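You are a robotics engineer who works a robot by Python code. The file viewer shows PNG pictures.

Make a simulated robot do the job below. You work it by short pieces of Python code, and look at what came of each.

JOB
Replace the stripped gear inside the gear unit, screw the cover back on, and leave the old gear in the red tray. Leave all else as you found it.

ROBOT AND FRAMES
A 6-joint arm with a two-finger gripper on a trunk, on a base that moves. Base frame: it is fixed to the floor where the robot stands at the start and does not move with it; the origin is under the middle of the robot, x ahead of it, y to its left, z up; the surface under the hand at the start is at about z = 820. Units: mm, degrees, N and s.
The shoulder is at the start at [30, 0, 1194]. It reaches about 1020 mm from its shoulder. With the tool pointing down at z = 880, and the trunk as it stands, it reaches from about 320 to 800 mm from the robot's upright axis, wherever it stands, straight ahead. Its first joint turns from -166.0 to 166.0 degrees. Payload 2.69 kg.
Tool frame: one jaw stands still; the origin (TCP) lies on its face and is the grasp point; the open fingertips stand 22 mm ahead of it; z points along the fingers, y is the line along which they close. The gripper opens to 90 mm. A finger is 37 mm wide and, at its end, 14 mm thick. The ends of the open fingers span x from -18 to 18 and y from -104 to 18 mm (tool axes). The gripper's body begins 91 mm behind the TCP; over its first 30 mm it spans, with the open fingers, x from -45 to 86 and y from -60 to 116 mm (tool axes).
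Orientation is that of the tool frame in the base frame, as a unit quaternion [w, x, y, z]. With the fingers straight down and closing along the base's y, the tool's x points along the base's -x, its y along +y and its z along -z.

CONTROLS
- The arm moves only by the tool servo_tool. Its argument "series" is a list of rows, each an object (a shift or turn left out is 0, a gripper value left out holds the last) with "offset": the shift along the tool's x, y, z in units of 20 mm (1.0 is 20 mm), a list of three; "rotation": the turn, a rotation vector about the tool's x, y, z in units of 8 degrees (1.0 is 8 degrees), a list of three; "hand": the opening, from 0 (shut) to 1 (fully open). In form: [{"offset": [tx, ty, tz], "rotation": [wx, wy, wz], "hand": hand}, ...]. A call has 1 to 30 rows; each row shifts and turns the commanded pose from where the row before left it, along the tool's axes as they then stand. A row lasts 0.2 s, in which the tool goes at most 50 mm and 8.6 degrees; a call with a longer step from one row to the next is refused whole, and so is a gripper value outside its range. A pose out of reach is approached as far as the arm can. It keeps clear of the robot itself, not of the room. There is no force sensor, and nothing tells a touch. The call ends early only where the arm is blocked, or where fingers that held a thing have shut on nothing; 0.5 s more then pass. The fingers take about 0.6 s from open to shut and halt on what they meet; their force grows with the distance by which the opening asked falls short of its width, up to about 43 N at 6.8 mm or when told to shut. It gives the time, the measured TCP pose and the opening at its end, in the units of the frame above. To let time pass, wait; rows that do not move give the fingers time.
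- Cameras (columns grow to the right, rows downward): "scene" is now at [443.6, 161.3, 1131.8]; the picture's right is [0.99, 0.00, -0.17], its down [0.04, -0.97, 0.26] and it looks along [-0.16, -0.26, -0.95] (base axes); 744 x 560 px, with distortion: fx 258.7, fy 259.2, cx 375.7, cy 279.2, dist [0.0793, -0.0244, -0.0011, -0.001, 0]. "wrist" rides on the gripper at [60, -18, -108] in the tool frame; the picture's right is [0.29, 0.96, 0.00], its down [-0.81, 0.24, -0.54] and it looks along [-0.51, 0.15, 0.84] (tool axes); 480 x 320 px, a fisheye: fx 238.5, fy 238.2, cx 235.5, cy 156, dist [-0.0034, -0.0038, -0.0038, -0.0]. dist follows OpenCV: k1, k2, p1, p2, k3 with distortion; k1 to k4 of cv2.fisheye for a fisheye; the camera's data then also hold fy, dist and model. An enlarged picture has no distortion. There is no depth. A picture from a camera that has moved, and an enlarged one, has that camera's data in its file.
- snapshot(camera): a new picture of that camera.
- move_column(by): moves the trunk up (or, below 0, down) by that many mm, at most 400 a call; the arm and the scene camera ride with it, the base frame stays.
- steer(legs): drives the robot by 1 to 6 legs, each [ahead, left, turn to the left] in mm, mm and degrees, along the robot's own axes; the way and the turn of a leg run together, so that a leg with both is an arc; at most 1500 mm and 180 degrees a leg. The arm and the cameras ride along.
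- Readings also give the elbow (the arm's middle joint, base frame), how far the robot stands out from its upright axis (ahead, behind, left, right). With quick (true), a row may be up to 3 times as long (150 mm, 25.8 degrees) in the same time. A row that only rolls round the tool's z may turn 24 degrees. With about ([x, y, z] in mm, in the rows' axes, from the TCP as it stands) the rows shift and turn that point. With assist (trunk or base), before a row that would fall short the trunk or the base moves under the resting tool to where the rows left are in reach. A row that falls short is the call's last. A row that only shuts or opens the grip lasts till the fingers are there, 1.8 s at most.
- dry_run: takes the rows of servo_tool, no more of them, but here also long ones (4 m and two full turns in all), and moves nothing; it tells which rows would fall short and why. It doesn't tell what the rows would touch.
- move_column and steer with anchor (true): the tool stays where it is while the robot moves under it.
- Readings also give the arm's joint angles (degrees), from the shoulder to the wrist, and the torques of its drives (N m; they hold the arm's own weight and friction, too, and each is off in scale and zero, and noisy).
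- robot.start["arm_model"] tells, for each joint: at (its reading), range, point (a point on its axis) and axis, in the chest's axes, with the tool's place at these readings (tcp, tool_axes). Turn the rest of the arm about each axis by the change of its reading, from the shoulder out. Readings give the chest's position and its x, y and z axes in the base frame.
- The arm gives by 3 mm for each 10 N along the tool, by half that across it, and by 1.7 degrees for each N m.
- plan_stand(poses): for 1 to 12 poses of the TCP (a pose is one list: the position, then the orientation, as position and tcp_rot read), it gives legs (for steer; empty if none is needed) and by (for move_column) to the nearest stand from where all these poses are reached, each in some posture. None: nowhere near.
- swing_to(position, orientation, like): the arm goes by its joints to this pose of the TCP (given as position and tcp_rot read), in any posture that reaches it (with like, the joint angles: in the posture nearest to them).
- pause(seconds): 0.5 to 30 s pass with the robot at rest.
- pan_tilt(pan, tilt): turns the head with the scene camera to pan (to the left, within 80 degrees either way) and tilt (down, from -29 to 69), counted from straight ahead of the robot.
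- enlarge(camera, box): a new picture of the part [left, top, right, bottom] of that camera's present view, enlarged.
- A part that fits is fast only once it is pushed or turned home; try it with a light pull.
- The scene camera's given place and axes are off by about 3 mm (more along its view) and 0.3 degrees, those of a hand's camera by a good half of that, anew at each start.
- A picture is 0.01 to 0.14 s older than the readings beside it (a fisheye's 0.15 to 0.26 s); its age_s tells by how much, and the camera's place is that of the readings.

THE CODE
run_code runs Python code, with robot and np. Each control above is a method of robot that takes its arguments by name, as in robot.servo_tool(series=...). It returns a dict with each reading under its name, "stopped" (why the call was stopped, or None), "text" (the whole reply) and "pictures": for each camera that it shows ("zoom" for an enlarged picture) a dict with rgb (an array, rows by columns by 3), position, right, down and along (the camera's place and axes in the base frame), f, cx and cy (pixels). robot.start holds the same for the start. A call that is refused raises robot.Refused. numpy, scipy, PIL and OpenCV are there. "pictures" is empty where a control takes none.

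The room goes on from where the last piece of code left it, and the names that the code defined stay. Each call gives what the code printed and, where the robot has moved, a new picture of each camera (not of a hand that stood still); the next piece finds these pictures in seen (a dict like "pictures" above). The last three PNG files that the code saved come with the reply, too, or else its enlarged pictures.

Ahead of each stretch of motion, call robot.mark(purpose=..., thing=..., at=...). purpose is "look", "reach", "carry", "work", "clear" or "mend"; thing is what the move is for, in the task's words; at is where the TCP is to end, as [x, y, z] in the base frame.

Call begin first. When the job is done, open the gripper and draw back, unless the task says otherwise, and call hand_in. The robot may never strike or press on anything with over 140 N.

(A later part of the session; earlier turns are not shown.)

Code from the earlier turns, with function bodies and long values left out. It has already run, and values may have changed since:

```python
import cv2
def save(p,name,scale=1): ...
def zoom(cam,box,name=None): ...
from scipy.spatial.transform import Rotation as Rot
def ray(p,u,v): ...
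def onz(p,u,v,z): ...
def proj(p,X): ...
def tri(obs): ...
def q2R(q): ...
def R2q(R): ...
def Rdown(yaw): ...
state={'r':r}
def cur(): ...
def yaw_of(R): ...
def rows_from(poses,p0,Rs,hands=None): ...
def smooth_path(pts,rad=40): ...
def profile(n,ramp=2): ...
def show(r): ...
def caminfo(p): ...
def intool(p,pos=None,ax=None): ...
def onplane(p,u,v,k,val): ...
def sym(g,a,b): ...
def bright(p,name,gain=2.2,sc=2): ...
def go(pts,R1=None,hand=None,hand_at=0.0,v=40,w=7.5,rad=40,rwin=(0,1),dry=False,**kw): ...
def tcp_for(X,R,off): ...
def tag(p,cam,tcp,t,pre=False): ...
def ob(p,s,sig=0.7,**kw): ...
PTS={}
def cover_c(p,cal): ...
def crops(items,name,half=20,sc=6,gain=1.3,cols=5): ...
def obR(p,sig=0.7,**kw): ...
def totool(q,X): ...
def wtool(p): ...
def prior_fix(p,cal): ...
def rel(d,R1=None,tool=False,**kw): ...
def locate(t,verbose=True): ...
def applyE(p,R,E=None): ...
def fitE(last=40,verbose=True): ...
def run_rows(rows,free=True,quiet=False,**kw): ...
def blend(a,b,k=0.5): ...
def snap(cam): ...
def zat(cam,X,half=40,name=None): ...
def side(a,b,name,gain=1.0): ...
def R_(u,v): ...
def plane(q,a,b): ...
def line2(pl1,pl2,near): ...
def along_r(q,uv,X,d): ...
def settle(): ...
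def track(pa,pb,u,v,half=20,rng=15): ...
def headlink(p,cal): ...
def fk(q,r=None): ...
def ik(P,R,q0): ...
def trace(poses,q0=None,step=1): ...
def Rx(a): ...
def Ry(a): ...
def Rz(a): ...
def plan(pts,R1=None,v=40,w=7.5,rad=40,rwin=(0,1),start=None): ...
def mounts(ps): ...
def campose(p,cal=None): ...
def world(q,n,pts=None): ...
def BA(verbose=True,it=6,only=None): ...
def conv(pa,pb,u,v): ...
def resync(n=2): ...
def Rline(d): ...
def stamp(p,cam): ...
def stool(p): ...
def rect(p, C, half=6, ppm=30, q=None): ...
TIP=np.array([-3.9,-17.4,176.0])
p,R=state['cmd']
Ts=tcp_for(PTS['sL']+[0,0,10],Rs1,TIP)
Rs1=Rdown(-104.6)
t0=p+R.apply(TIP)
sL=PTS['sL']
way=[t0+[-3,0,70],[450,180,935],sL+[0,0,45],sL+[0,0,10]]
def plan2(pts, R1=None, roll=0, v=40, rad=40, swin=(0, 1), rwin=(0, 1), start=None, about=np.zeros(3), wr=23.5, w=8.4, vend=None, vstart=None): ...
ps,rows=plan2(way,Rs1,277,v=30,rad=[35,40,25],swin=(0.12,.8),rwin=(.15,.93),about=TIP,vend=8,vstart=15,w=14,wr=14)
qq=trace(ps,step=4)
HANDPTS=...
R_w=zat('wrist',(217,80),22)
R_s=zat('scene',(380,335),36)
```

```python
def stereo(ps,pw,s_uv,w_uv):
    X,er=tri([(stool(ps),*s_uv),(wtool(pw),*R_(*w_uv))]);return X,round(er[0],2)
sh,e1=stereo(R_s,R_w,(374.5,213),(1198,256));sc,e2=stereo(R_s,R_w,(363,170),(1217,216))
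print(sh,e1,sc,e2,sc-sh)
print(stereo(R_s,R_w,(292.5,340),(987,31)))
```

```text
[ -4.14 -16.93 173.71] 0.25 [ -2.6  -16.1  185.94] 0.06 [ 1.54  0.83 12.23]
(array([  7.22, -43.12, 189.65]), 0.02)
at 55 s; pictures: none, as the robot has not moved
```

```python
def trow(dx=0,dy=0,dz=0,roll=0,hand=None):
    row={'offset':[float(dx)/20,float(dy)/20,float(dz)/20],'rotation':[0.0,0.0,float(roll)/8]}
    if hand is not None: row['hand']=hand/90
    return row
def tipview(name='z1.png',gain=1.3):
    w_=zat('wrist',(217,80),22);s_=zat('scene',(380,325),36);side(w_,s_,name,gain);return s_,w_
resync()
robot.mark(purpose='work',thing='left cover screw: seat the screwdriver',at=(state['cmd'][0]+state['cmd'][1].apply([1.54,.83,14])).tolist())
r=run_rows([trow(1.0,.55,3),trow(.54,.28,4),trow(dz=4),trow(dz=3)],free=False);show(settle())
R_s,R_w=tipview()
```

```text
t 56.1 pos [415.5, 119.5, 1062.7] ypr [-104.38   -0.23   -0.11] gap 31.5 stop None
  q [-44.7, 31.8, 0.0, 99.0, -0.3, 48.9, 149.2] tau [1.33, -23.39, -1.0, -8.51, 0.02, -0.58, 0.09]
  cmd [ 416.5   119.07 1062.86] [-104.67   -0.23    0.18] meas-cmd [-1.    0.43 -0.16] [-0.29 -0.    0.29]
t 56.6 pos [415.5, 119.6, 1062.7] ypr [-104.38   -0.23   -0.11] gap 31.5 stop None
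  q [-44.7, 31.8, 0.0, 99.0, -0.3, 48.9, 149.2] tau [0.81, -23.56, -0.13, -7.88, 0.02, -0.5, 0.09]
at 57 s; pictures: scene, wrist, z1.png
```

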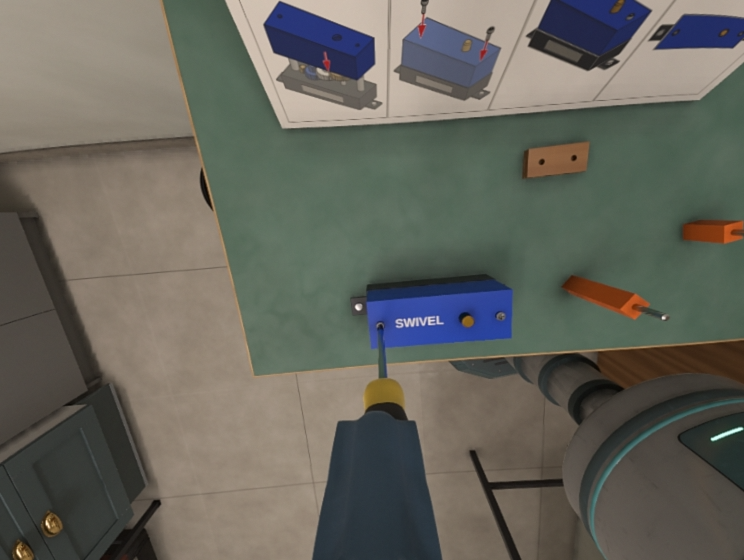

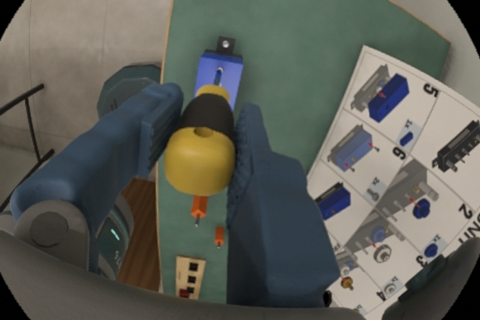

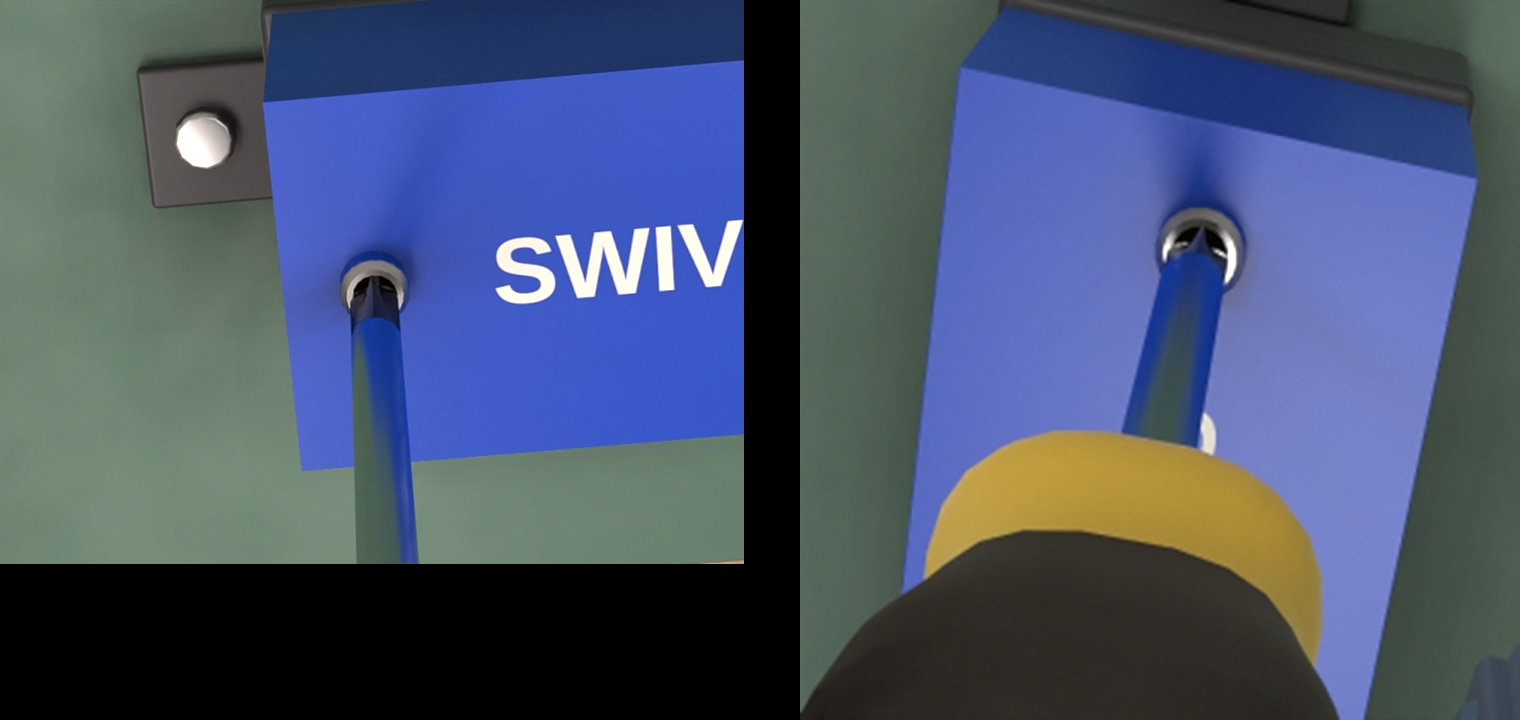

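```python
print(stereo(R_s,R_w,(301,470),(961,67)),stereo(R_s,R_w,(264,101),(1476,178)))
TIP=np.array([-4.1,-17.0,176.0])
robot.mark(purpose='work',thing='left cover screw: unscrew',at=state['cmd'][0].tolist())
r=run_rows([trow(dz=2.5),trow(roll=-4),trow(roll=-8),trow(roll=-8.5),trow(roll=-8.5),trow(roll=-8.5),trow(roll=-7.5)],free=False,about=TIP.tolist());show(settle())
R_s,R_w=tipview()
```

```text
(array([  5.69, -43.68, 176.08]), 0.07) (array([ 10.13,   7.86, 177.26]), 0.03)
t 58.7 pos [411.2, 132.6, 1063.2] ypr [-59.75  -0.21   0.14] gap 31.5 stop None
  q [-45.7, 32.3, 0.0, 98.1, 0.1, 49.1, 105.1] tau [0.47, -21.08, -0.42, -5.89, 0.02, -0.01, 0.25]
  cmd [ 411.63  131.54 1060.38] [-59.67  -0.23   0.18] meas-cmd [-0.43  1.06  2.82] [-0.03  0.01 -0.08]
t 59.2 pos [411.2, 132.6, 1063.2] ypr [-59.75  -0.21   0.14] gap 31.5 stop None
  q [-45.8, 32.3, 0.0, 98.1, 0.1, 49.1, 105.2] tau [0.77, -21.92, 0.2, -6.44, 0.15, -0.09, 0.18]
at 59 s; pictures: scene, wrist, z1.png
```

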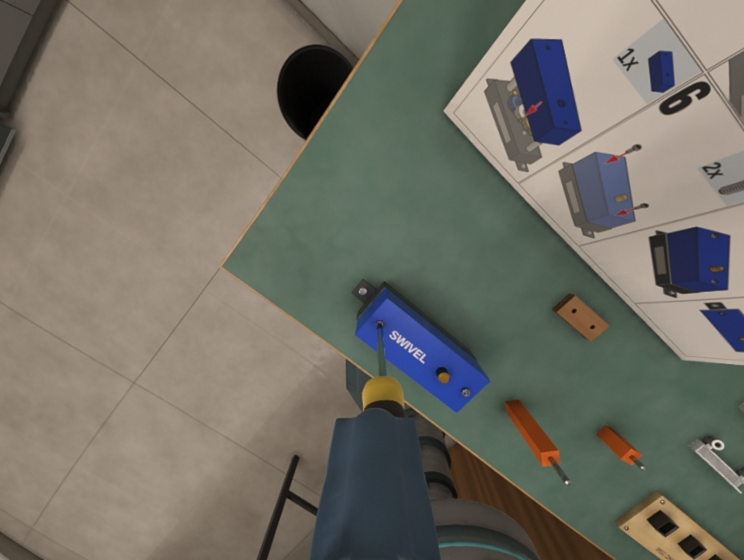

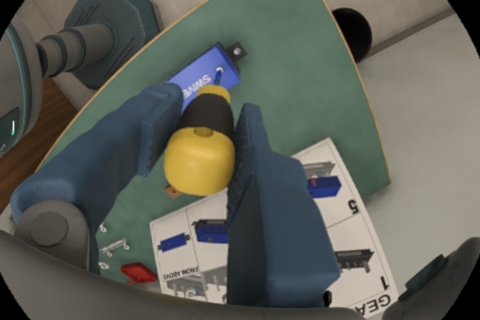

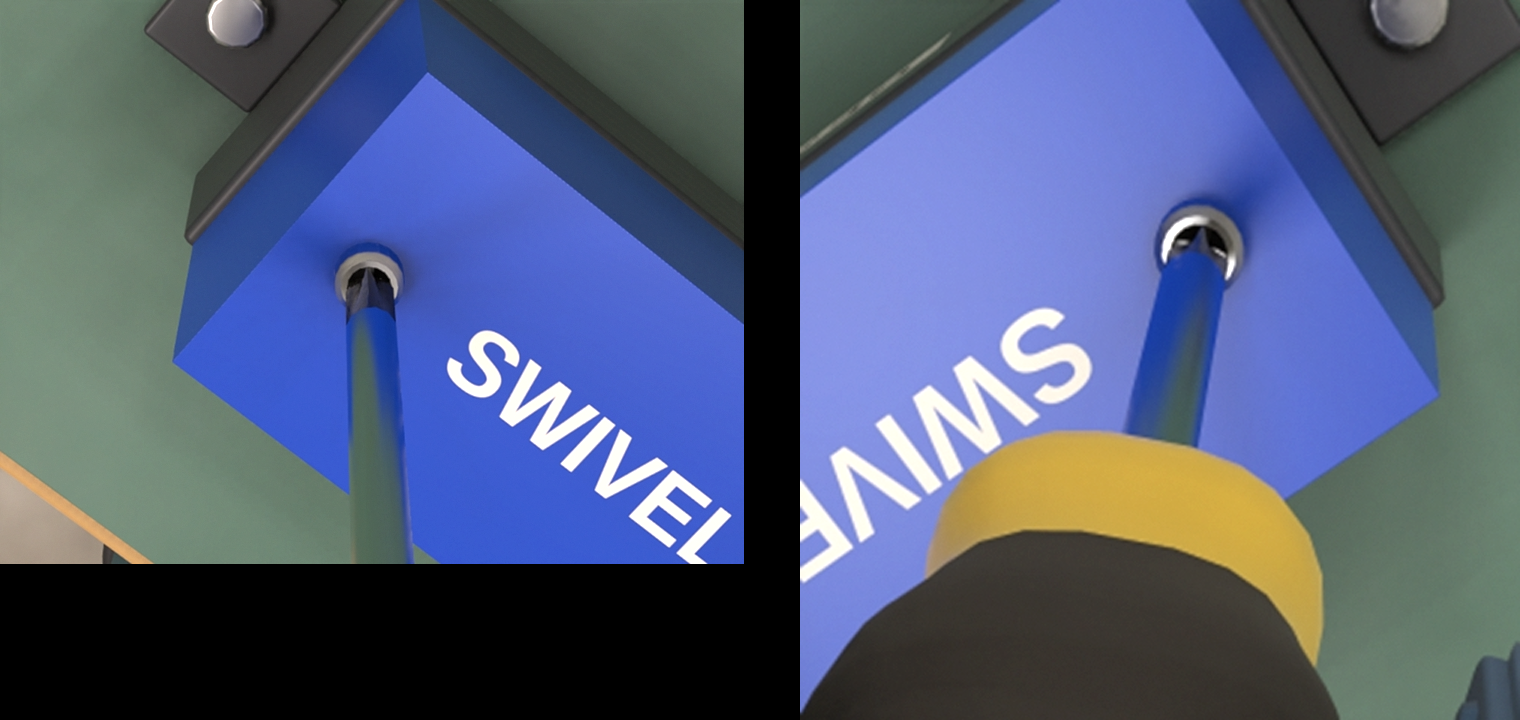

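```python
def rollrows(total,mx=22.5):
    for n in range(1,60):
        d=np.diff(np.r_[0,profile(n,ramp=1.2)])*total
        if np.abs(d).max()<=mx: return [{'rotation':[0.0,0.0,float(x)/8]} for x in d]
rows=rollrows(-270);print(len(rows),robot.dry_run(series=rows,about=TIP.tolist())['text'])
try:
    r=run_rows(rows,free=False,about=TIP.tolist());show(settle())
    R_s,R_w=tipview()
except robot.Refused as ex: print('ERR',ex)
```

```text
14 every row is in reach
ERR row 2 steps farther than a row can; nothing moved
at 59 s; pictures: scene, wrist
```

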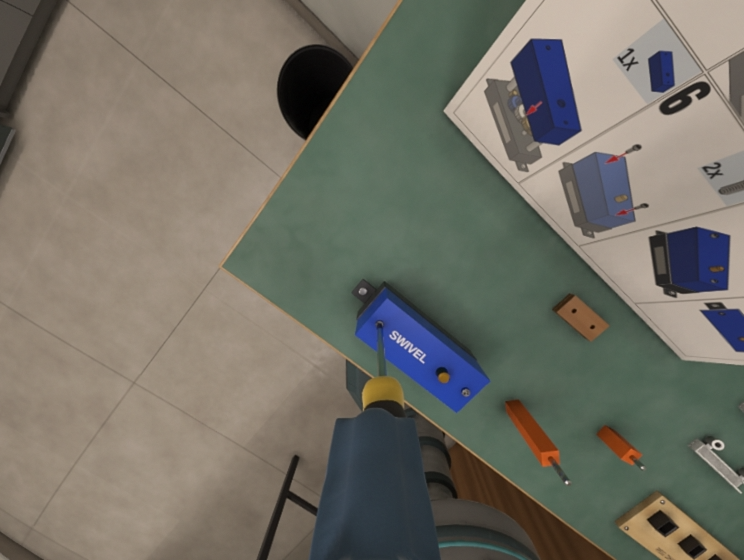

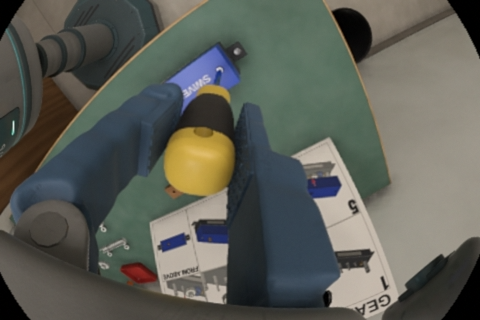

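```python
rows=rollrows(-270,14.5)
for row in rows: row['offset']=[0,0,-1.2/20/len(rows)]
r=run_rows(rows,free=False,about=TIP.tolist(),quick=True);show(settle())
R_s,R_w=tipview()
```

```text
t 63.7 pos [410.8, 107.7, 1063.5] ypr [-149.73    0.3    -0.2 ] gap 31.5 stop None
  q [-44.1, 30.5, 0.0, 101.2, -0.1, 48.4, -166.3] tau [0.86, -22.3, -0.66, -8.15, -0.15, -0.77, 0.29]
  cmd [ 411.14  106.81 1061.5 ] [-149.67   -0.23    0.18] meas-cmd [-0.34  0.89  2.  ] [-0.38  0.53 -0.06]
t 64.2 pos [410.7, 107.8, 1063.5] ypr [-149.73    0.16   -0.28] gap 31.5 stop None
  q [-44.1, 30.6, 0.0, 101.2, -0.2, 48.4, -166.3] tau [1.22, -22.29, -0.3, -7.96, -0.08, -0.9, 0.2]
at 64 s; pictures: scene, wrist, z1.png
```

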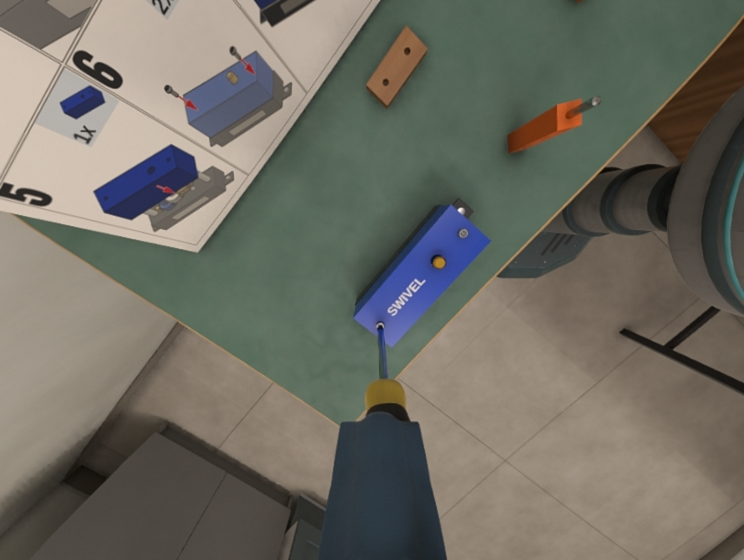

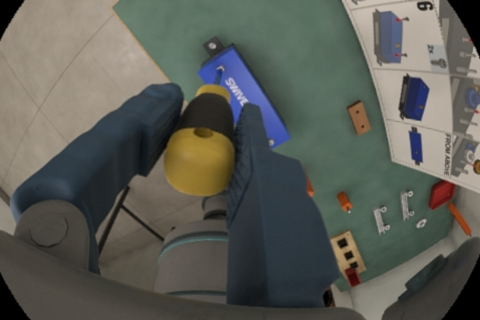

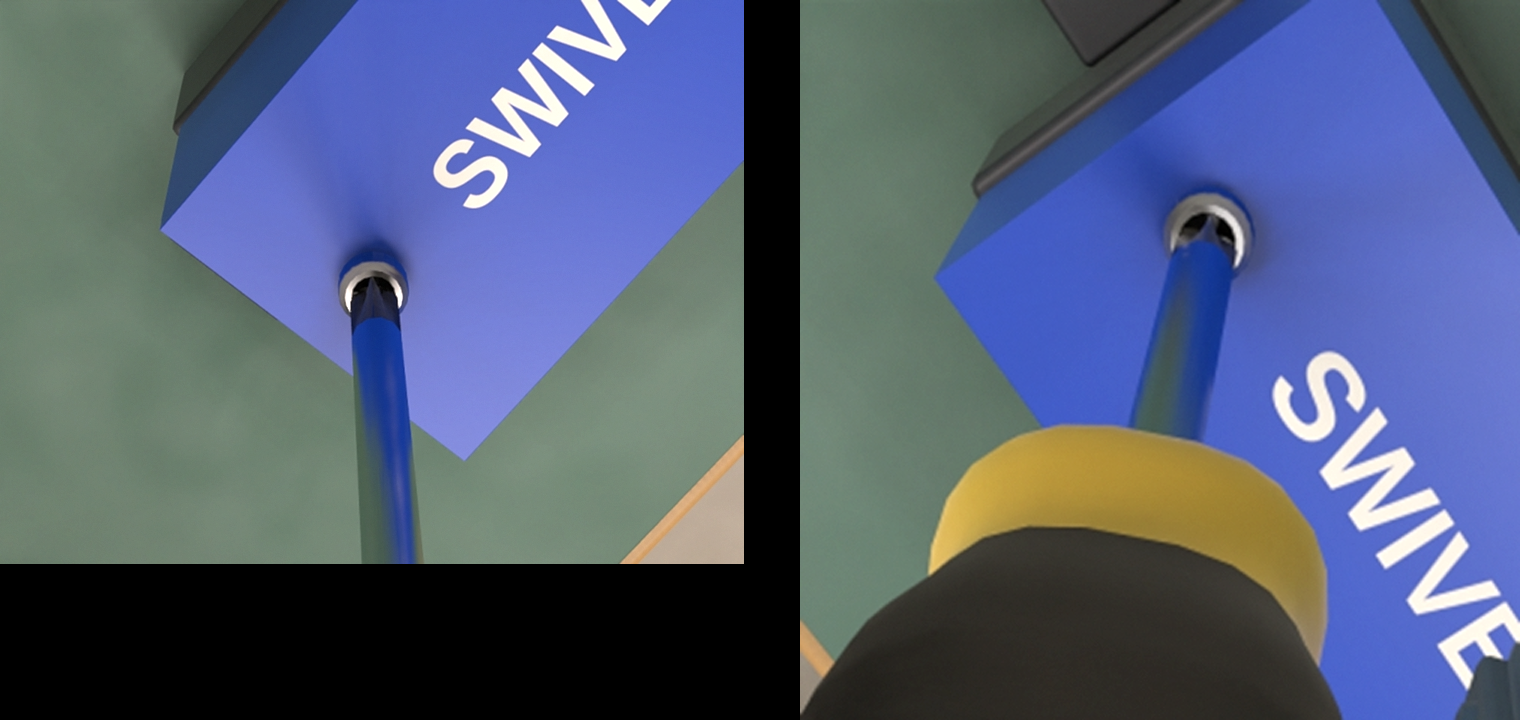

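```python
print(stereo(R_s,R_w,(160,230),(934,277)))
rows=[trow(dz=-4.5),trow(dz=-4)]+rollrows(270,22)
rows[2]['offset']=[0,0,-1.5/20]
r=run_rows(rows,about=TIP.tolist(),quick=True);show(settle())
R_s,R_w=tipview()
```

```text
(array([  7.53, -22.55, 160.57]), 25.1)
t 67.8 pos [411.3, 132.1, 1071.7] ypr [-59.43  -0.21   0.14] gap 31.5 stop None
  q [-45.7, 31.5, 0.0, 97.8, -0.1, 50.2, 105.0] tau [0.89, -25.5, -0.66, -8.44, -0.19, -0.24, 0.13]
  cmd [ 411.58  131.51 1071.58] [-59.67  -0.23   0.18] meas-cmd [-0.28  0.59  0.12] [-0.03  0.01  0.23]
t 68.3 pos [411.1, 130.7, 1072.3] ypr [-59.49  -0.31   0.09] gap 31.5 stop None
  q [-45.7, 31.4, 0.0, 97.9, -0.1, 50.3, 105.0] tau [0.58, -25.03, -0.13, -9.93, -0.1, -0.2, 0.16]
at 68 s; pictures: scene, wrist, z1.png
```

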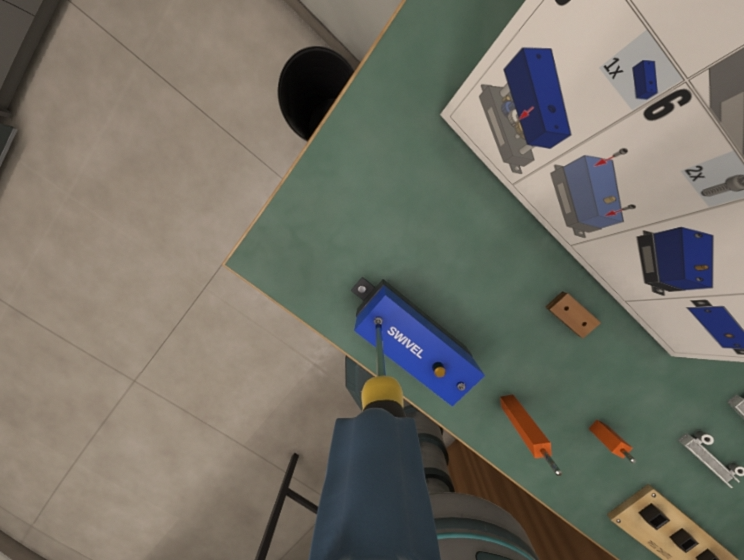

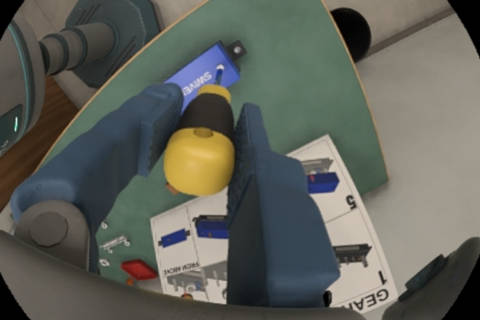

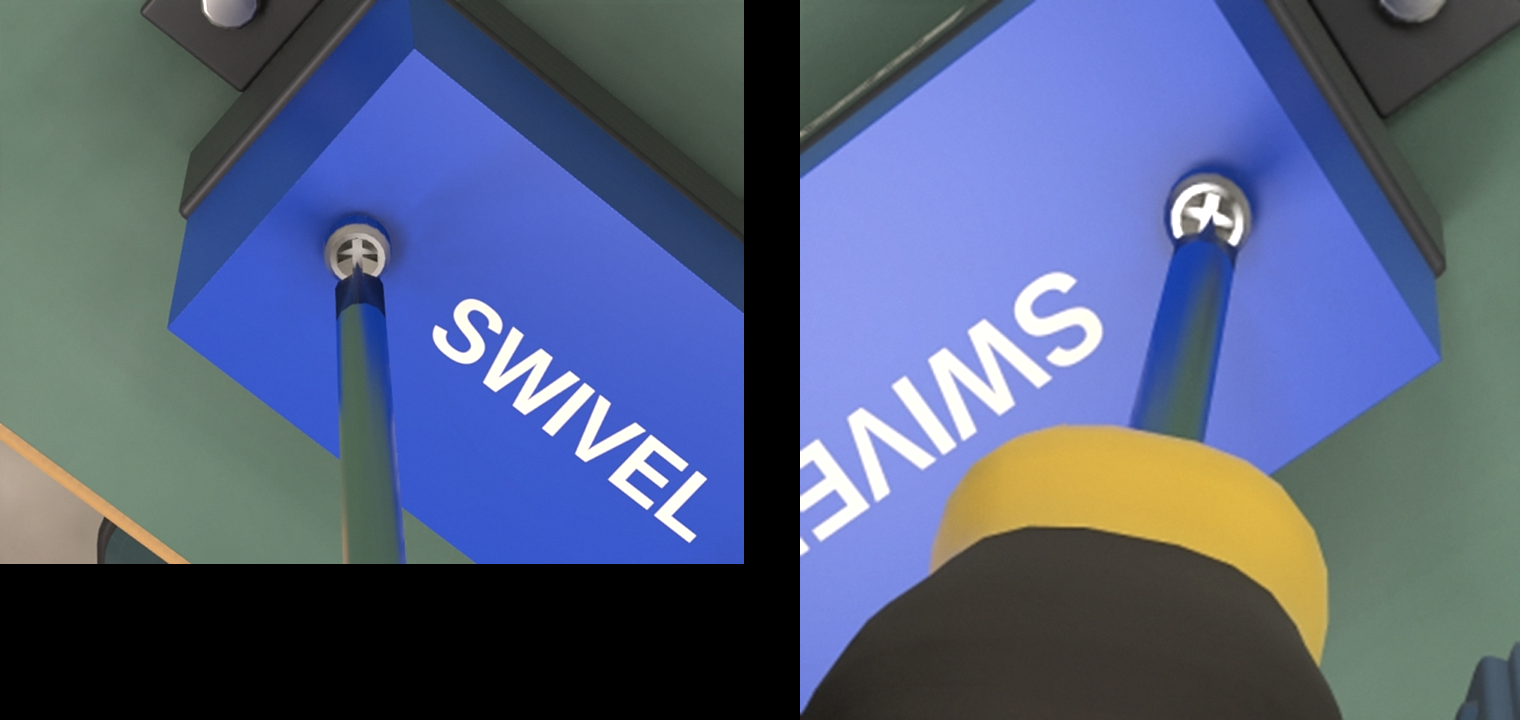

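```python
sh,e1=stereo(R_s,R_w,(359,280),(1207,243));sc,e2=stereo(R_s,R_w,(357.5,258.5),(1208,221));cv_,e3=stereo(R_s,R_w,(415,48),(1441,359))
print(sh,e1,sc,e2,sc-sh,cv_,e3,'head above cover',cv_[2]-sc[2])
def big(s_,w_,name='z1.png',cs=(360,270),cw=(1205,232),gain=1.3,h=50):
    a=cv2.resize(cv2.getRectSubPix(s_['rgb'],(2*h,2*h),cs),(700,700),interpolation=cv2.INTER_CUBIC);b=cv2.resize(cv2.getRectSubPix(w_['rgb'],(2*h,2*h),R_(*cw)),(700,700),interpolation=cv2.INTER_CUBIC)
    save(np.clip(np.hstack([a,b])*gain,0,255).astype(np.uint8),name)
big(R_s,R_w)
```

```text
[ -2.63 -16.42 173.08] 0.14 [ -2.39 -16.89 181.19] 0.02 [ 0.24 -0.47  8.11] [-10.    10.64 186.49] 0.01 head above cover 5.30313351092002
at 68 s; pictures: z1.png
```

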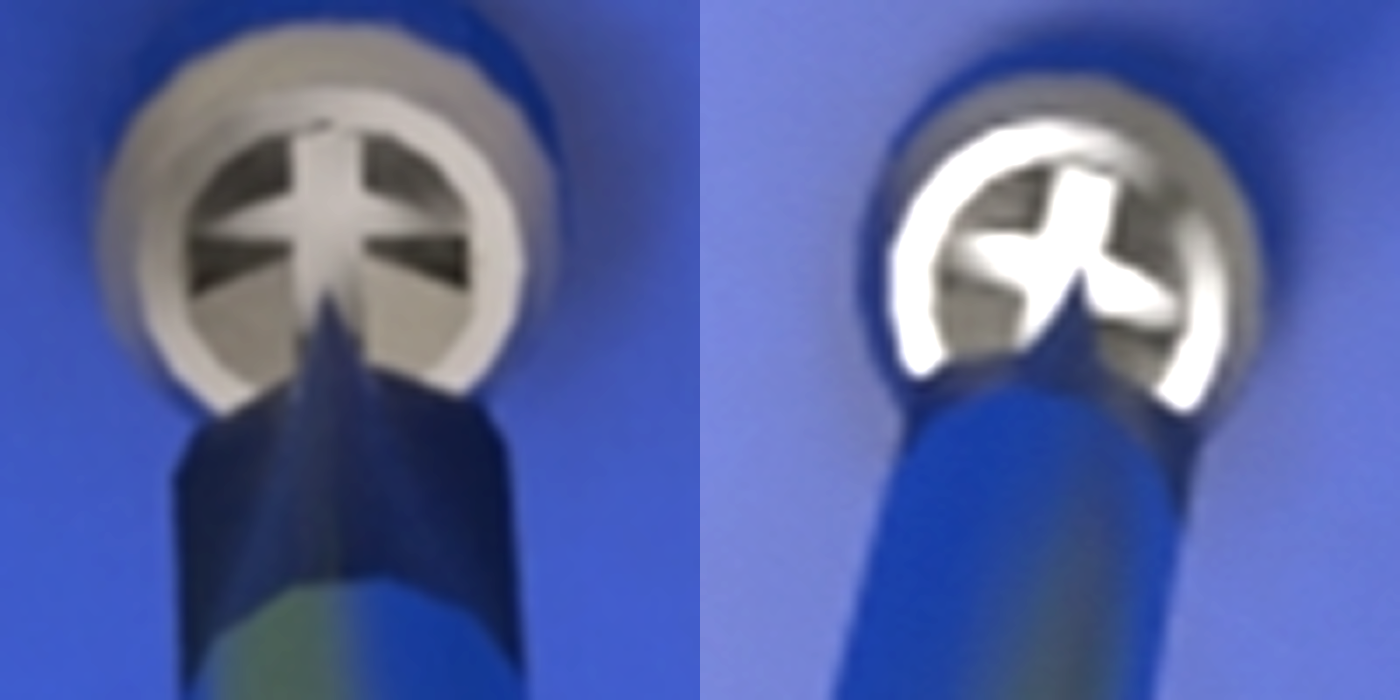

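```python
TIP=np.array([-2.6,-16.6,176.0])
def stroke(dx,dy,down,total,rise,pre_roll=0,mx=17):
    rows=[trow(dx,dy,down*.4,roll=pre_roll),trow(dz=down*.35),trow(dz=down*.25)];rr=rollrows(total,mx)
    for row in rr: row['offset']=[0,0,-rise/20/len(rr)]
    return run_rows(rows+rr,free=False,about=TIP.tolist(),quick=True)
def back(up,total):
    rows=[trow(dz=-up*.5),trow(dz=-up*.4)]+rollrows(total,23);rows[2]['offset']=[0,0,-up*.1/20]
    return run_rows(rows,about=TIP.tolist(),quick=True)
turnsL=315
r=stroke(.24,-.47,10.5,-273,0.9,pre_roll=3);turnsL+=270
r=back(8.5,273);show(settle())
R_s,R_w=tipview()
```

```text
t 72.9 pos [406.7, 108.4, 1064.7] ypr [-149.62    0.29   -0.67] gap 31.0 stop None
  q [-44.5, 30.4, 0.0, 101.3, -0.5, 48.7, -165.9] tau [1.07, -23.85, -0.58, -8.99, 0.11, -1.19, 0.16]
  cmd [ 408.71  107.87 1061.89] [-149.67   -0.23    0.18] meas-cmd [-2.01  0.53  2.81] [-0.85  0.52  0.05]
t 76.6 pos [410.4, 130.9, 1070.8] ypr [-62.42  -0.16   0.04] gap 31.6 stop None
  q [-45.8, 31.6, 0.0, 97.8, -0.1, 50.3, 108.0] tau [2.12, -25.42, -0.24, -8.5, -0.13, -0.3, 0.17]
  cmd [ 411.6   130.79 1070.48] [-62.67  -0.23   0.18] meas-cmd [-1.2   0.11  0.32] [-0.14  0.07  0.25]
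t 77.1 pos [410.7, 131.1, 1070.8] ypr [-62.42   0.    -0.  ] gap 31.6 stop None
  q [-45.8, 31.7, 0.0, 97.6, -0.1, 50.5, 108.1] tau [0.13, -25.16, -0.26, -8.88, -0.15, -0.32, 0.29]
at 77 s; pictures: scene, wrist, z1.png
```

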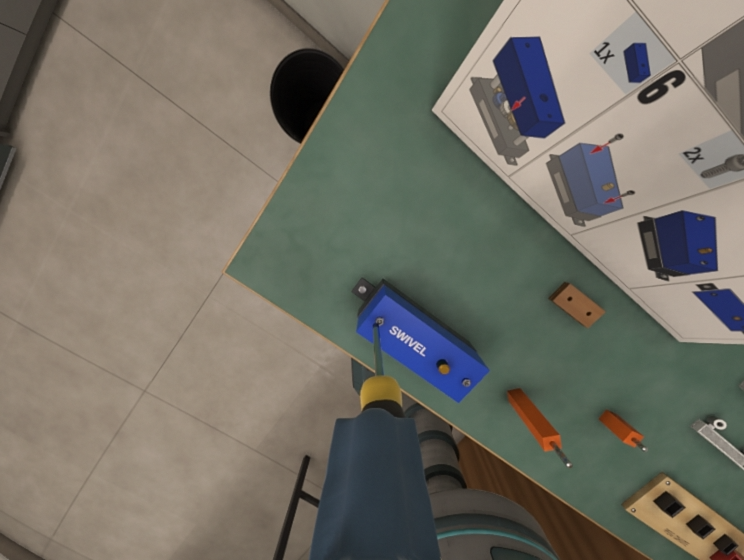

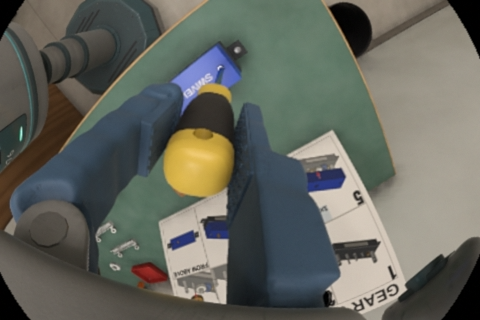

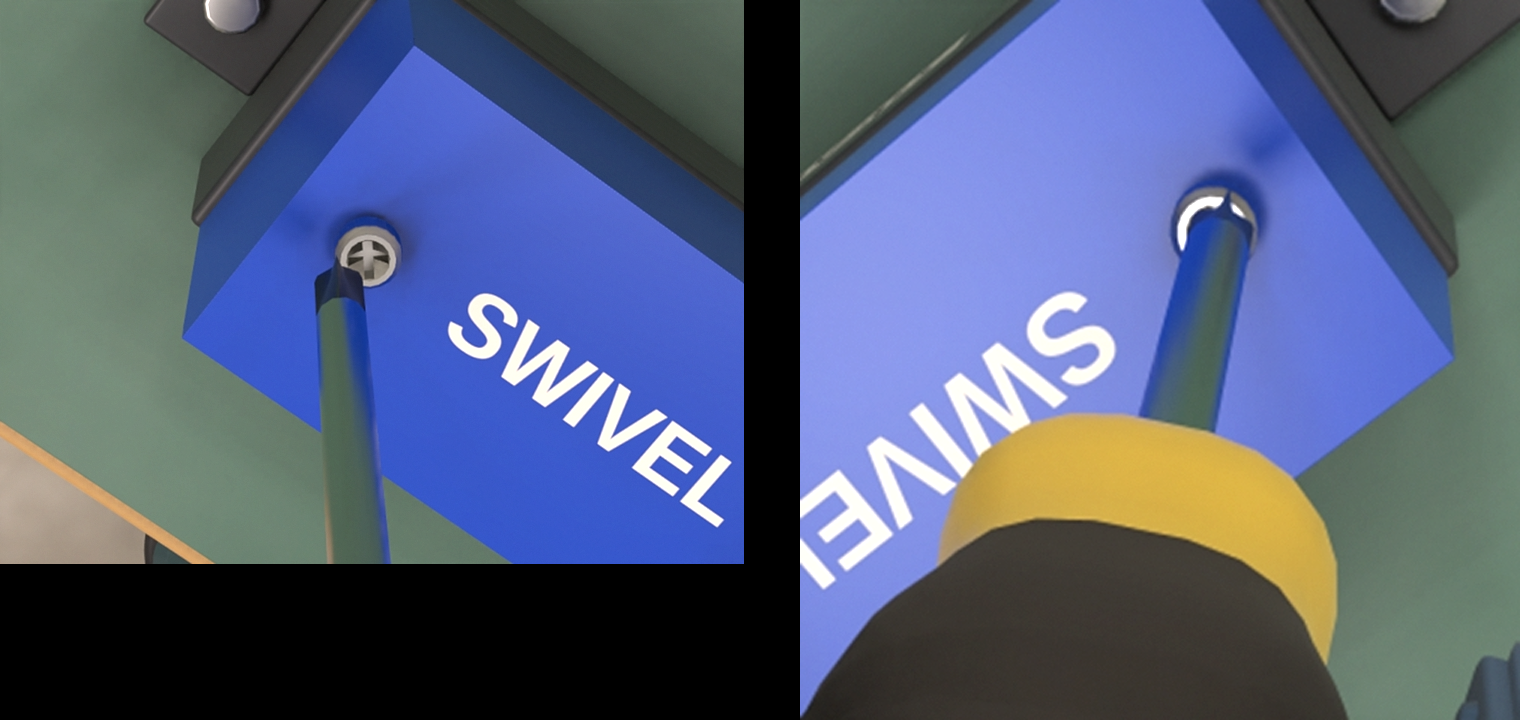

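```python
sh,e1=stereo(R_s,R_w,(339,274),(1224,216));sc,e2=stereo(R_s,R_w,(368.5,259.5),(1214,233));cv_,e3=stereo(R_s,R_w,(414.5,45),(1453,359))
print(sh,e1,sc,e2,sc-sh,cv_,e3,'head above cover',cv_[2]-sc[2])
big(R_s,R_w,cs=(355,265),cw=(1215,228))
```

```text
[  0.11 -15.52 173.35] 0.04 [ -3.45 -16.18 179.87] 0.39 [-3.57 -0.66  6.53] [ -9.63  11.65 185.32] 0.28 head above cover 5.44681004789814
at 77 s; pictures: z1.png
```

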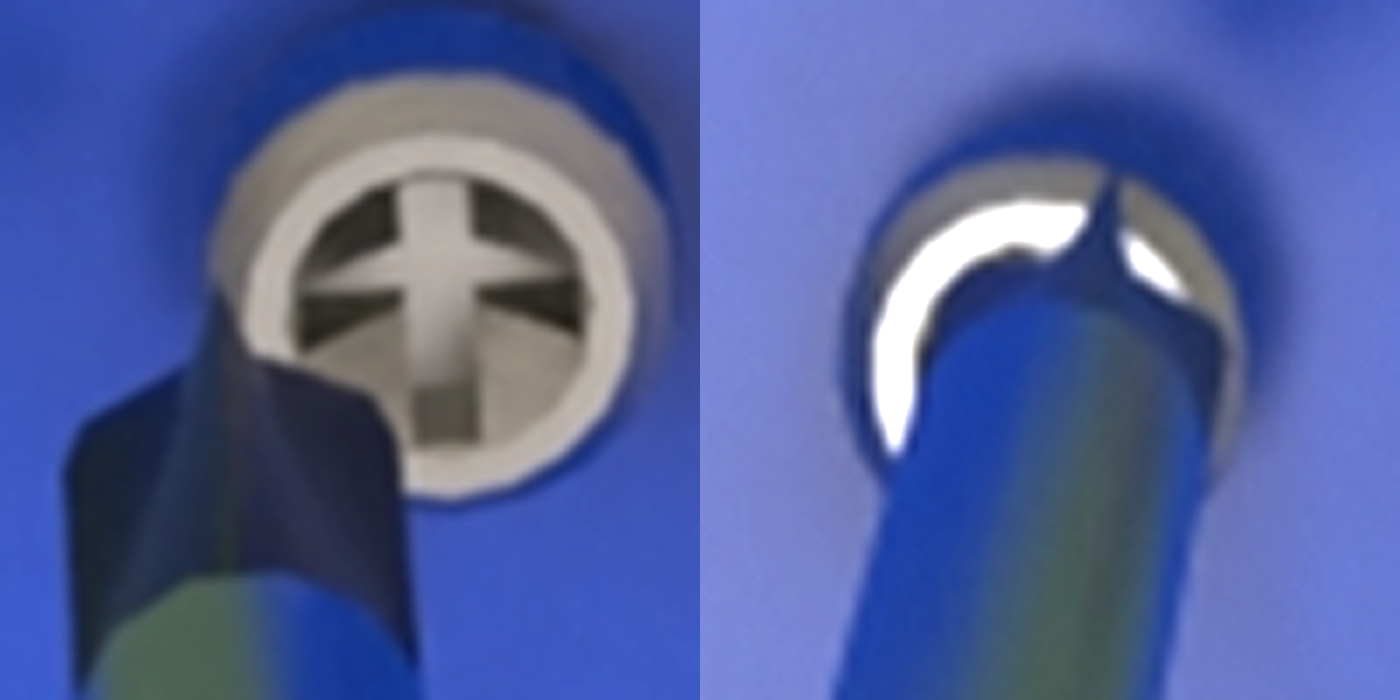

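```python
TIP=np.array([0.1,-15.6,176.0])
def stroke(dx,dy,down,total,rise,pre_roll=0,mx=14,k=0.2,quiet=False):
    p0,Rs=state['cmd'];S=p0+Rs.apply(TIP);poses=[]
    R1=Rs*Rz(pre_roll);lat=Rs.apply([dx,dy,0]);dz=Rs.apply([0,0,1.])
    if down:
        big_=np.hypot(dx,dy)>1.2
        for a,f in ([(1,.12),(1,.35),(1,.7),(1,1)] if big_ else [(1,.35),(1,.72),(1,1)]): poses.append((S+lat*a+dz*down*f-R1.apply(TIP),R1))
    S=S+lat+dz*down
    d=np.array([row['rotation'][2]*8 for row in rollrows(total,mx)]);th=np.cumsum(d);rate=(d+np.r_[d[1:],-d[-1]])/2
    for a,w_ in zip(th,rate):
        Rn=R1*Rz(a);lead=np.cross([0,0,w_],-TIP*[1,1,0])/17*k
        poses.append((S-dz*rise*a/total+Rn.apply(lead-TIP),Rn))
    return run_rows(rows_from(poses,p0,Rs),free=False,quiet=quiet,**({'quick':True} if mx>8.5 else {}))
r=stroke(-3.5,-.6,9.0,-273,0.7);turnsL+=270
r=back(8.5,273);show(settle())
R_s,R_w=tipview()
```

```text
t 82.6 pos [407.1, 107.9, 1064.0] ypr [-149.98    0.1    -0.5 ] gap 31.6 stop None
  q [-44.4, 30.1, 0.0, 101.7, -0.3, 48.4, -165.8] tau [0.99, -22.85, -0.41, -8.63, 0.09, -0.36, 0.3]
  cmd [ 406.59  106.84 1062.08] [-149.67   -0.23    0.18] meas-cmd [0.51 1.06 1.92] [-0.68  0.33 -0.32]
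t 86.7 pos [412.2, 129.1, 1071.4] ypr [-62.42  -0.04  -0.16] gap 31.6 stop None
  q [-45.4, 31.5, 0.0, 97.9, -0.1, 50.4, 107.6] tau [0.68, -26.24, -0.03, -8.61, -0.15, -0.27, 0.18]
  cmd [ 412.67  127.4  1070.67] [-62.67  -0.23   0.18] meas-cmd [-0.47  1.7   0.73] [-0.33  0.19  0.25]
t 87.2 pos [412.2, 129.1, 1071.5] ypr [-62.42  -0.04  -0.16] gap 31.6 stop None
  q [-45.4, 31.5, 0.0, 97.9, -0.1, 50.4, 107.6] tau [1.14, -25.18, -0.16, -8.86, -0.08, -0.24, 0.15]
at 87 s; pictures: scene, wrist, z1.png
```

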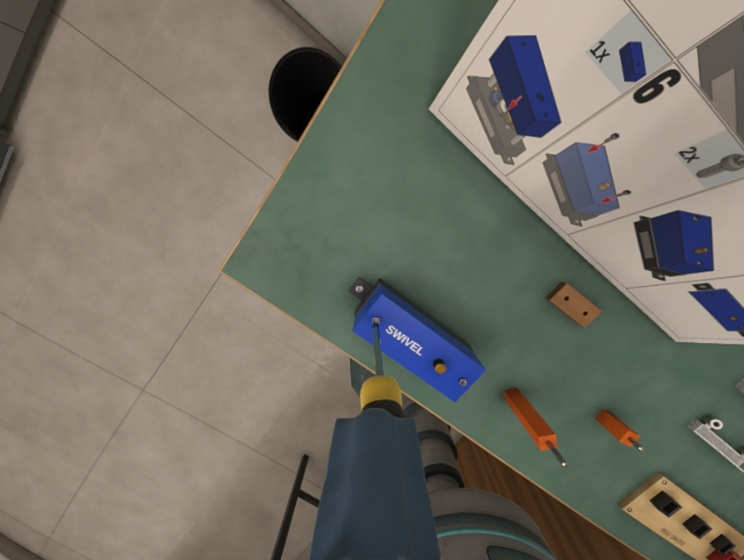

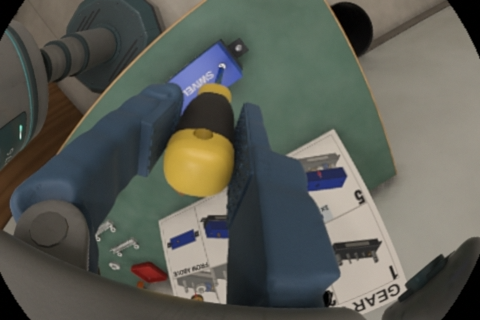

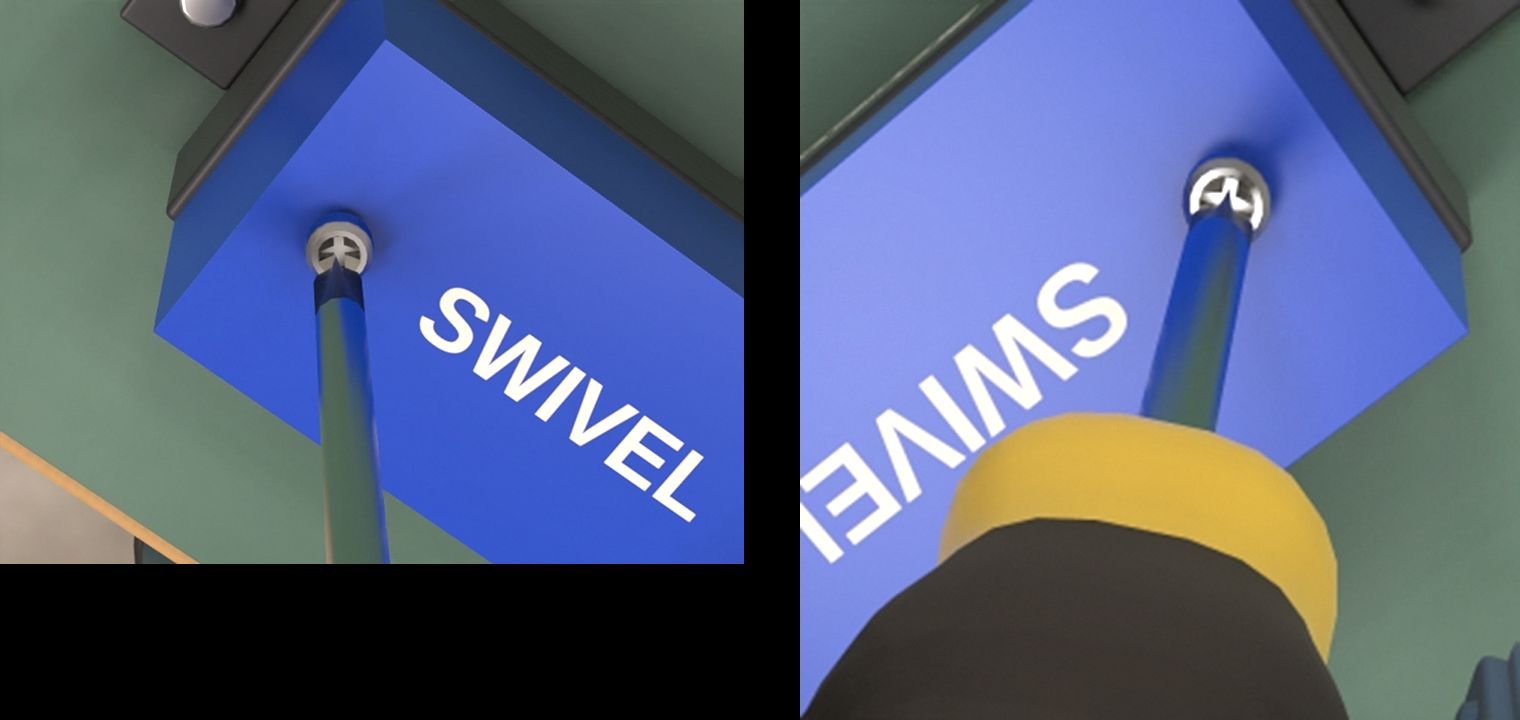

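```python
from scipy.ndimage import map_coordinates,gaussian_filter
from scipy.optimize import minimize
def samp(img,uv): return map_coordinates(img,[uv[...,1],uv[...,0]],order=1,mode='nearest')
def ringfit(q,img,C,nrm,avoid=None,rng=3.0):
    # centre of the bright ring on the screw head, in the plane through C
    e1=np.cross(nrm,[0,1,0]);e1/=np.linalg.norm(e1);e2=np.cross(nrm,e1);a=np.linspace(0,2*np.pi,72,endpoint=False);u=np.outer(np.cos(a),e1)+np.outer(np.sin(a),e2)
    g=gaussian_filter(img[...,0].astype(float),0.7);c0=proj(q,C)
    offs=[proj(q,C+r_*u)-c0 for r_ in(2.5,3.0,3.4,3.9)]
    def score(c):
        v=[samp(g,o+c) for o in offs];s=np.clip(v[1]-v[0],-40,60)+np.clip(v[2]-v[3],-40,60)
        if avoid is not None: s=s*(samp(avoid,offs[2]+c)<.5)
        return -s.sum()
    k=np.linalg.norm(offs[1][0])/3*rng
    best=min(((score(c0+[i,j]),i,j) for i in np.arange(-k,k,1.5) for j in np.arange(-k,k,1.5)))
    r_=minimize(score,c0+best[1:],method='Nelder-Mead',options=dict(xatol=.03,fatol=.5,initial_simplex=c0+best[1:]+np.array([[0,0],[1,0],[0,1]])));return r_.x,-r_.fun
def edgeline(q,img,A,B,rng=14,n=30):
    a,b=proj(q,A),proj(q,B);t=(b-a)/np.linalg.norm(b-a);nn=np.array([-t[1],t[0]]);g=[gaussian_filter(img[...,k].astype(float),1.0) for k in range(3)]
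    pts=a+np.outer(np.linspace(0,1,n),b-a);s=np.arange(-rng,rng+.01,.25);out=[];H,Wd=img.shape[:2]
    for p_ in pts:
        if not(5<p_[0]<Wd-5 and 5<p_[1]<H-5): continue
        uv=p_+np.outer(s,nn);m=np.sqrt(sum(np.gradient(samp(x,uv))**2 for x in g));m=gaussian_filter(m,2);out.append(uv[m.argmax()])
    out=np.array(out,np.float32);vx,vy,x0,y0=cv2.fitLine(out,cv2.DIST_WELSCH,1.0,.01,.01).ravel();return np.cross([x0,y0,1.],[x0+100*vx,y0+100*vy,1.])
def cornerfit(p,name,shift=np.zeros(3),rng=22):
    q=campose(p);X=PTS[name]+shift;o1=name[0]+{'L':'R','R':'L'}[name[1]]+name[2];o2=name[:2]+{'F':'N','N':'F'}[name[2]];ls=[]
    for o in(o1,o2):
        d=PTS[o]-PTS[name];d/=np.linalg.norm(d);ls.append(edgeline(q,p['rgb'],X+3.5*d,X+18*d,rng))
    h=np.cross(*ls);return h[:2]/h[2]
def shaftmask(q,shape):
    m=np.zeros(shape[:2],np.float32);a,b=proj(q,TIP-[0,0,1]),proj(q,TIP-[0,0,60]);w_=np.linalg.norm(proj(q,TIP+3.4*np.array(q['right']))-proj(q,TIP))
    cv2.line(m,tuple(int(x) for x in a),tuple(int(x) for x in b),1,int(2*w_));return m
def tipfit(s_,w_):
    # x from the dark blades in the scene picture, y from the shaft's edges in the wrist picture
    st,wt=stool(s_),wtool(w_);out=[]
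    for q,p,k,zs in((st,s_,0,np.arange(150,171,1.)),(wt,w_,1,np.arange(135,162,1.))):
        g=[gaussian_filter(p['rgb'][...,c].astype(float),.8) for c in range(3)];ds=np.arange(-3.5,3.5,.05);sc=[]
        for d in ds:
            tot=1
            for sg in(-1,1):
                P=np.array([[TIP[0],TIP[1],z] for z in zs]);Pi=P.copy();Po=P.copy();Pi[:,k]+=d+sg*2.8;Po[:,k]+=d+sg*3.2
                tot*=np.sqrt(sum((samp(x,proj(q,Pi))-samp(x,proj(q,Po)))**2 for x in g)).clip(0,60).mean()
            sc.append(tot)
        out.append(TIP[k]+ds[np.argmax(gaussian_filter(np.array(sc),2))])
    return np.array(out)
def measure(screw,corner,h0,name='z1.png',verbose=True):
    s_,w_=tipview(name);qs,qw=campose(s_),campose(w_)
    Xc,ec=tri([(qs,*cornerfit(s_,corner)),(qw,*cornerfit(w_,corner))])
    C=PTS[screw]+(Xc-PTS[corner]);C[2]=Xc[2]+h0
    a,sa=ringfit(qs,s_['rgb'],C,np.array([0,0,1.]),shaftmask(stool(s_),s_['rgb'].shape),rng=1.5);b,sb=ringfit(qw,w_['rgb'],C,np.array([0,0,1.]),shaftmask(wtool(w_),w_['rgb'].shape),rng=1.5)
    Xs,es=tri([(qs,*a),(qw,*b)]);tp=tipfit(s_,w_);S=totool(qw,Xs)
    m=dict(h=Xs[2]-Xc[2],off=S-[tp[0],tp[1],173.3],tip=tp,err=(ec[0],es[0]),S=S,Xs=Xs,Xc=Xc,s=s_,w=w_,a=a,b=b)
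    if verbose: print('head',round(m['h'],2),'off',m['off'],'tip',tp,'err',np.round(m['err'],2),'rel',(Xs-Xc-PTS[screw]+PTS[corner])[:2],'score',int(sa),int(sb))
    return m
m=measure('sL','cLF',6);print(m['a'],m['b']*1.5+[800,0])
```

```text
head 5.75 off [0.12 0.03 6.01] tip [ -0.   -15.55] err [0.07 0.  ] rel [-0.02  0.16] score 3026 2994
[338.64 255.27] [1226.23  203.64]
at 87 s; pictures: z1.png
```

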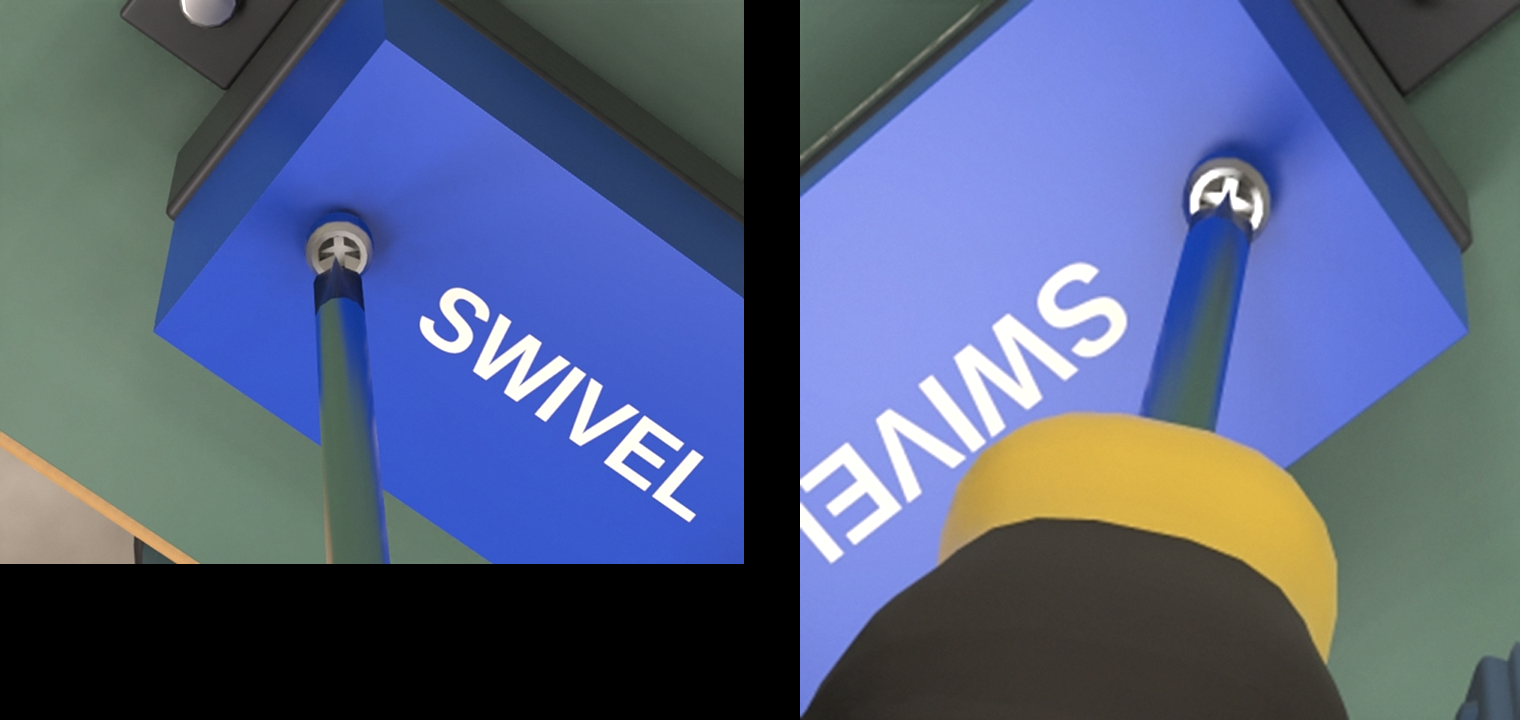

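```python
def cycle(screw,corner,m,total=-273,pre=2.5,rise=0.55,mx=15,up=8.5,backto=None):
    global TIP
    TIP=np.r_[m['tip'],176.0]
    r=stroke(m['off'][0],m['off'][1],m['off'][2]+pre,total,rise,mx=mx)
    r=back(up,-total if backto is None else backto);settle()
    return measure(screw,corner,m['h']+rise*.7)
HL=[(turnsL,m['h'])]
m=cycle('sL','cLF',m);turnsL+=270;HL.append((turnsL,m['h']))
```

```text
t 92.3 pos [406.0, 105.3, 1065.6] ypr [-149.51    0.03    0.11] gap 31.6 stop None
  q [-44.1, 29.8, 0.0, 102.3, 0.2, 47.6, -166.8] tau [0.57, -20.65, -0.71, -6.83, 0.03, -0.59, 0.22]
  cmd [ 406.71  106.99 1062.62] [-149.67   -0.23    0.18] meas-cmd [-0.71 -1.69  2.98] [-0.06  0.26  0.16]
t 96.7 pos [411.6, 127.5, 1071.9] ypr [-62.42  -0.16   0.04] gap 31.6 stop None
  q [-45.4, 31.2, 0.0, 98.3, -0.1, 50.2, 107.7] tau [0.48, -25.49, -0.51, -8.98, -0.16, -0.28, 0.22]
  cmd [ 412.63  127.52 1071.21] [-62.67  -0.23   0.18] meas-cmd [-1.03 -0.02  0.69] [-0.14  0.07  0.25]
head 6.06 off [0.03 0.79 6.4 ] tip [  0.4  -15.45] err [0.06 0.03] rel [-0.05  0.08] score 3258 3111
at 97 s; pictures: scene, wrist, z1.png
```

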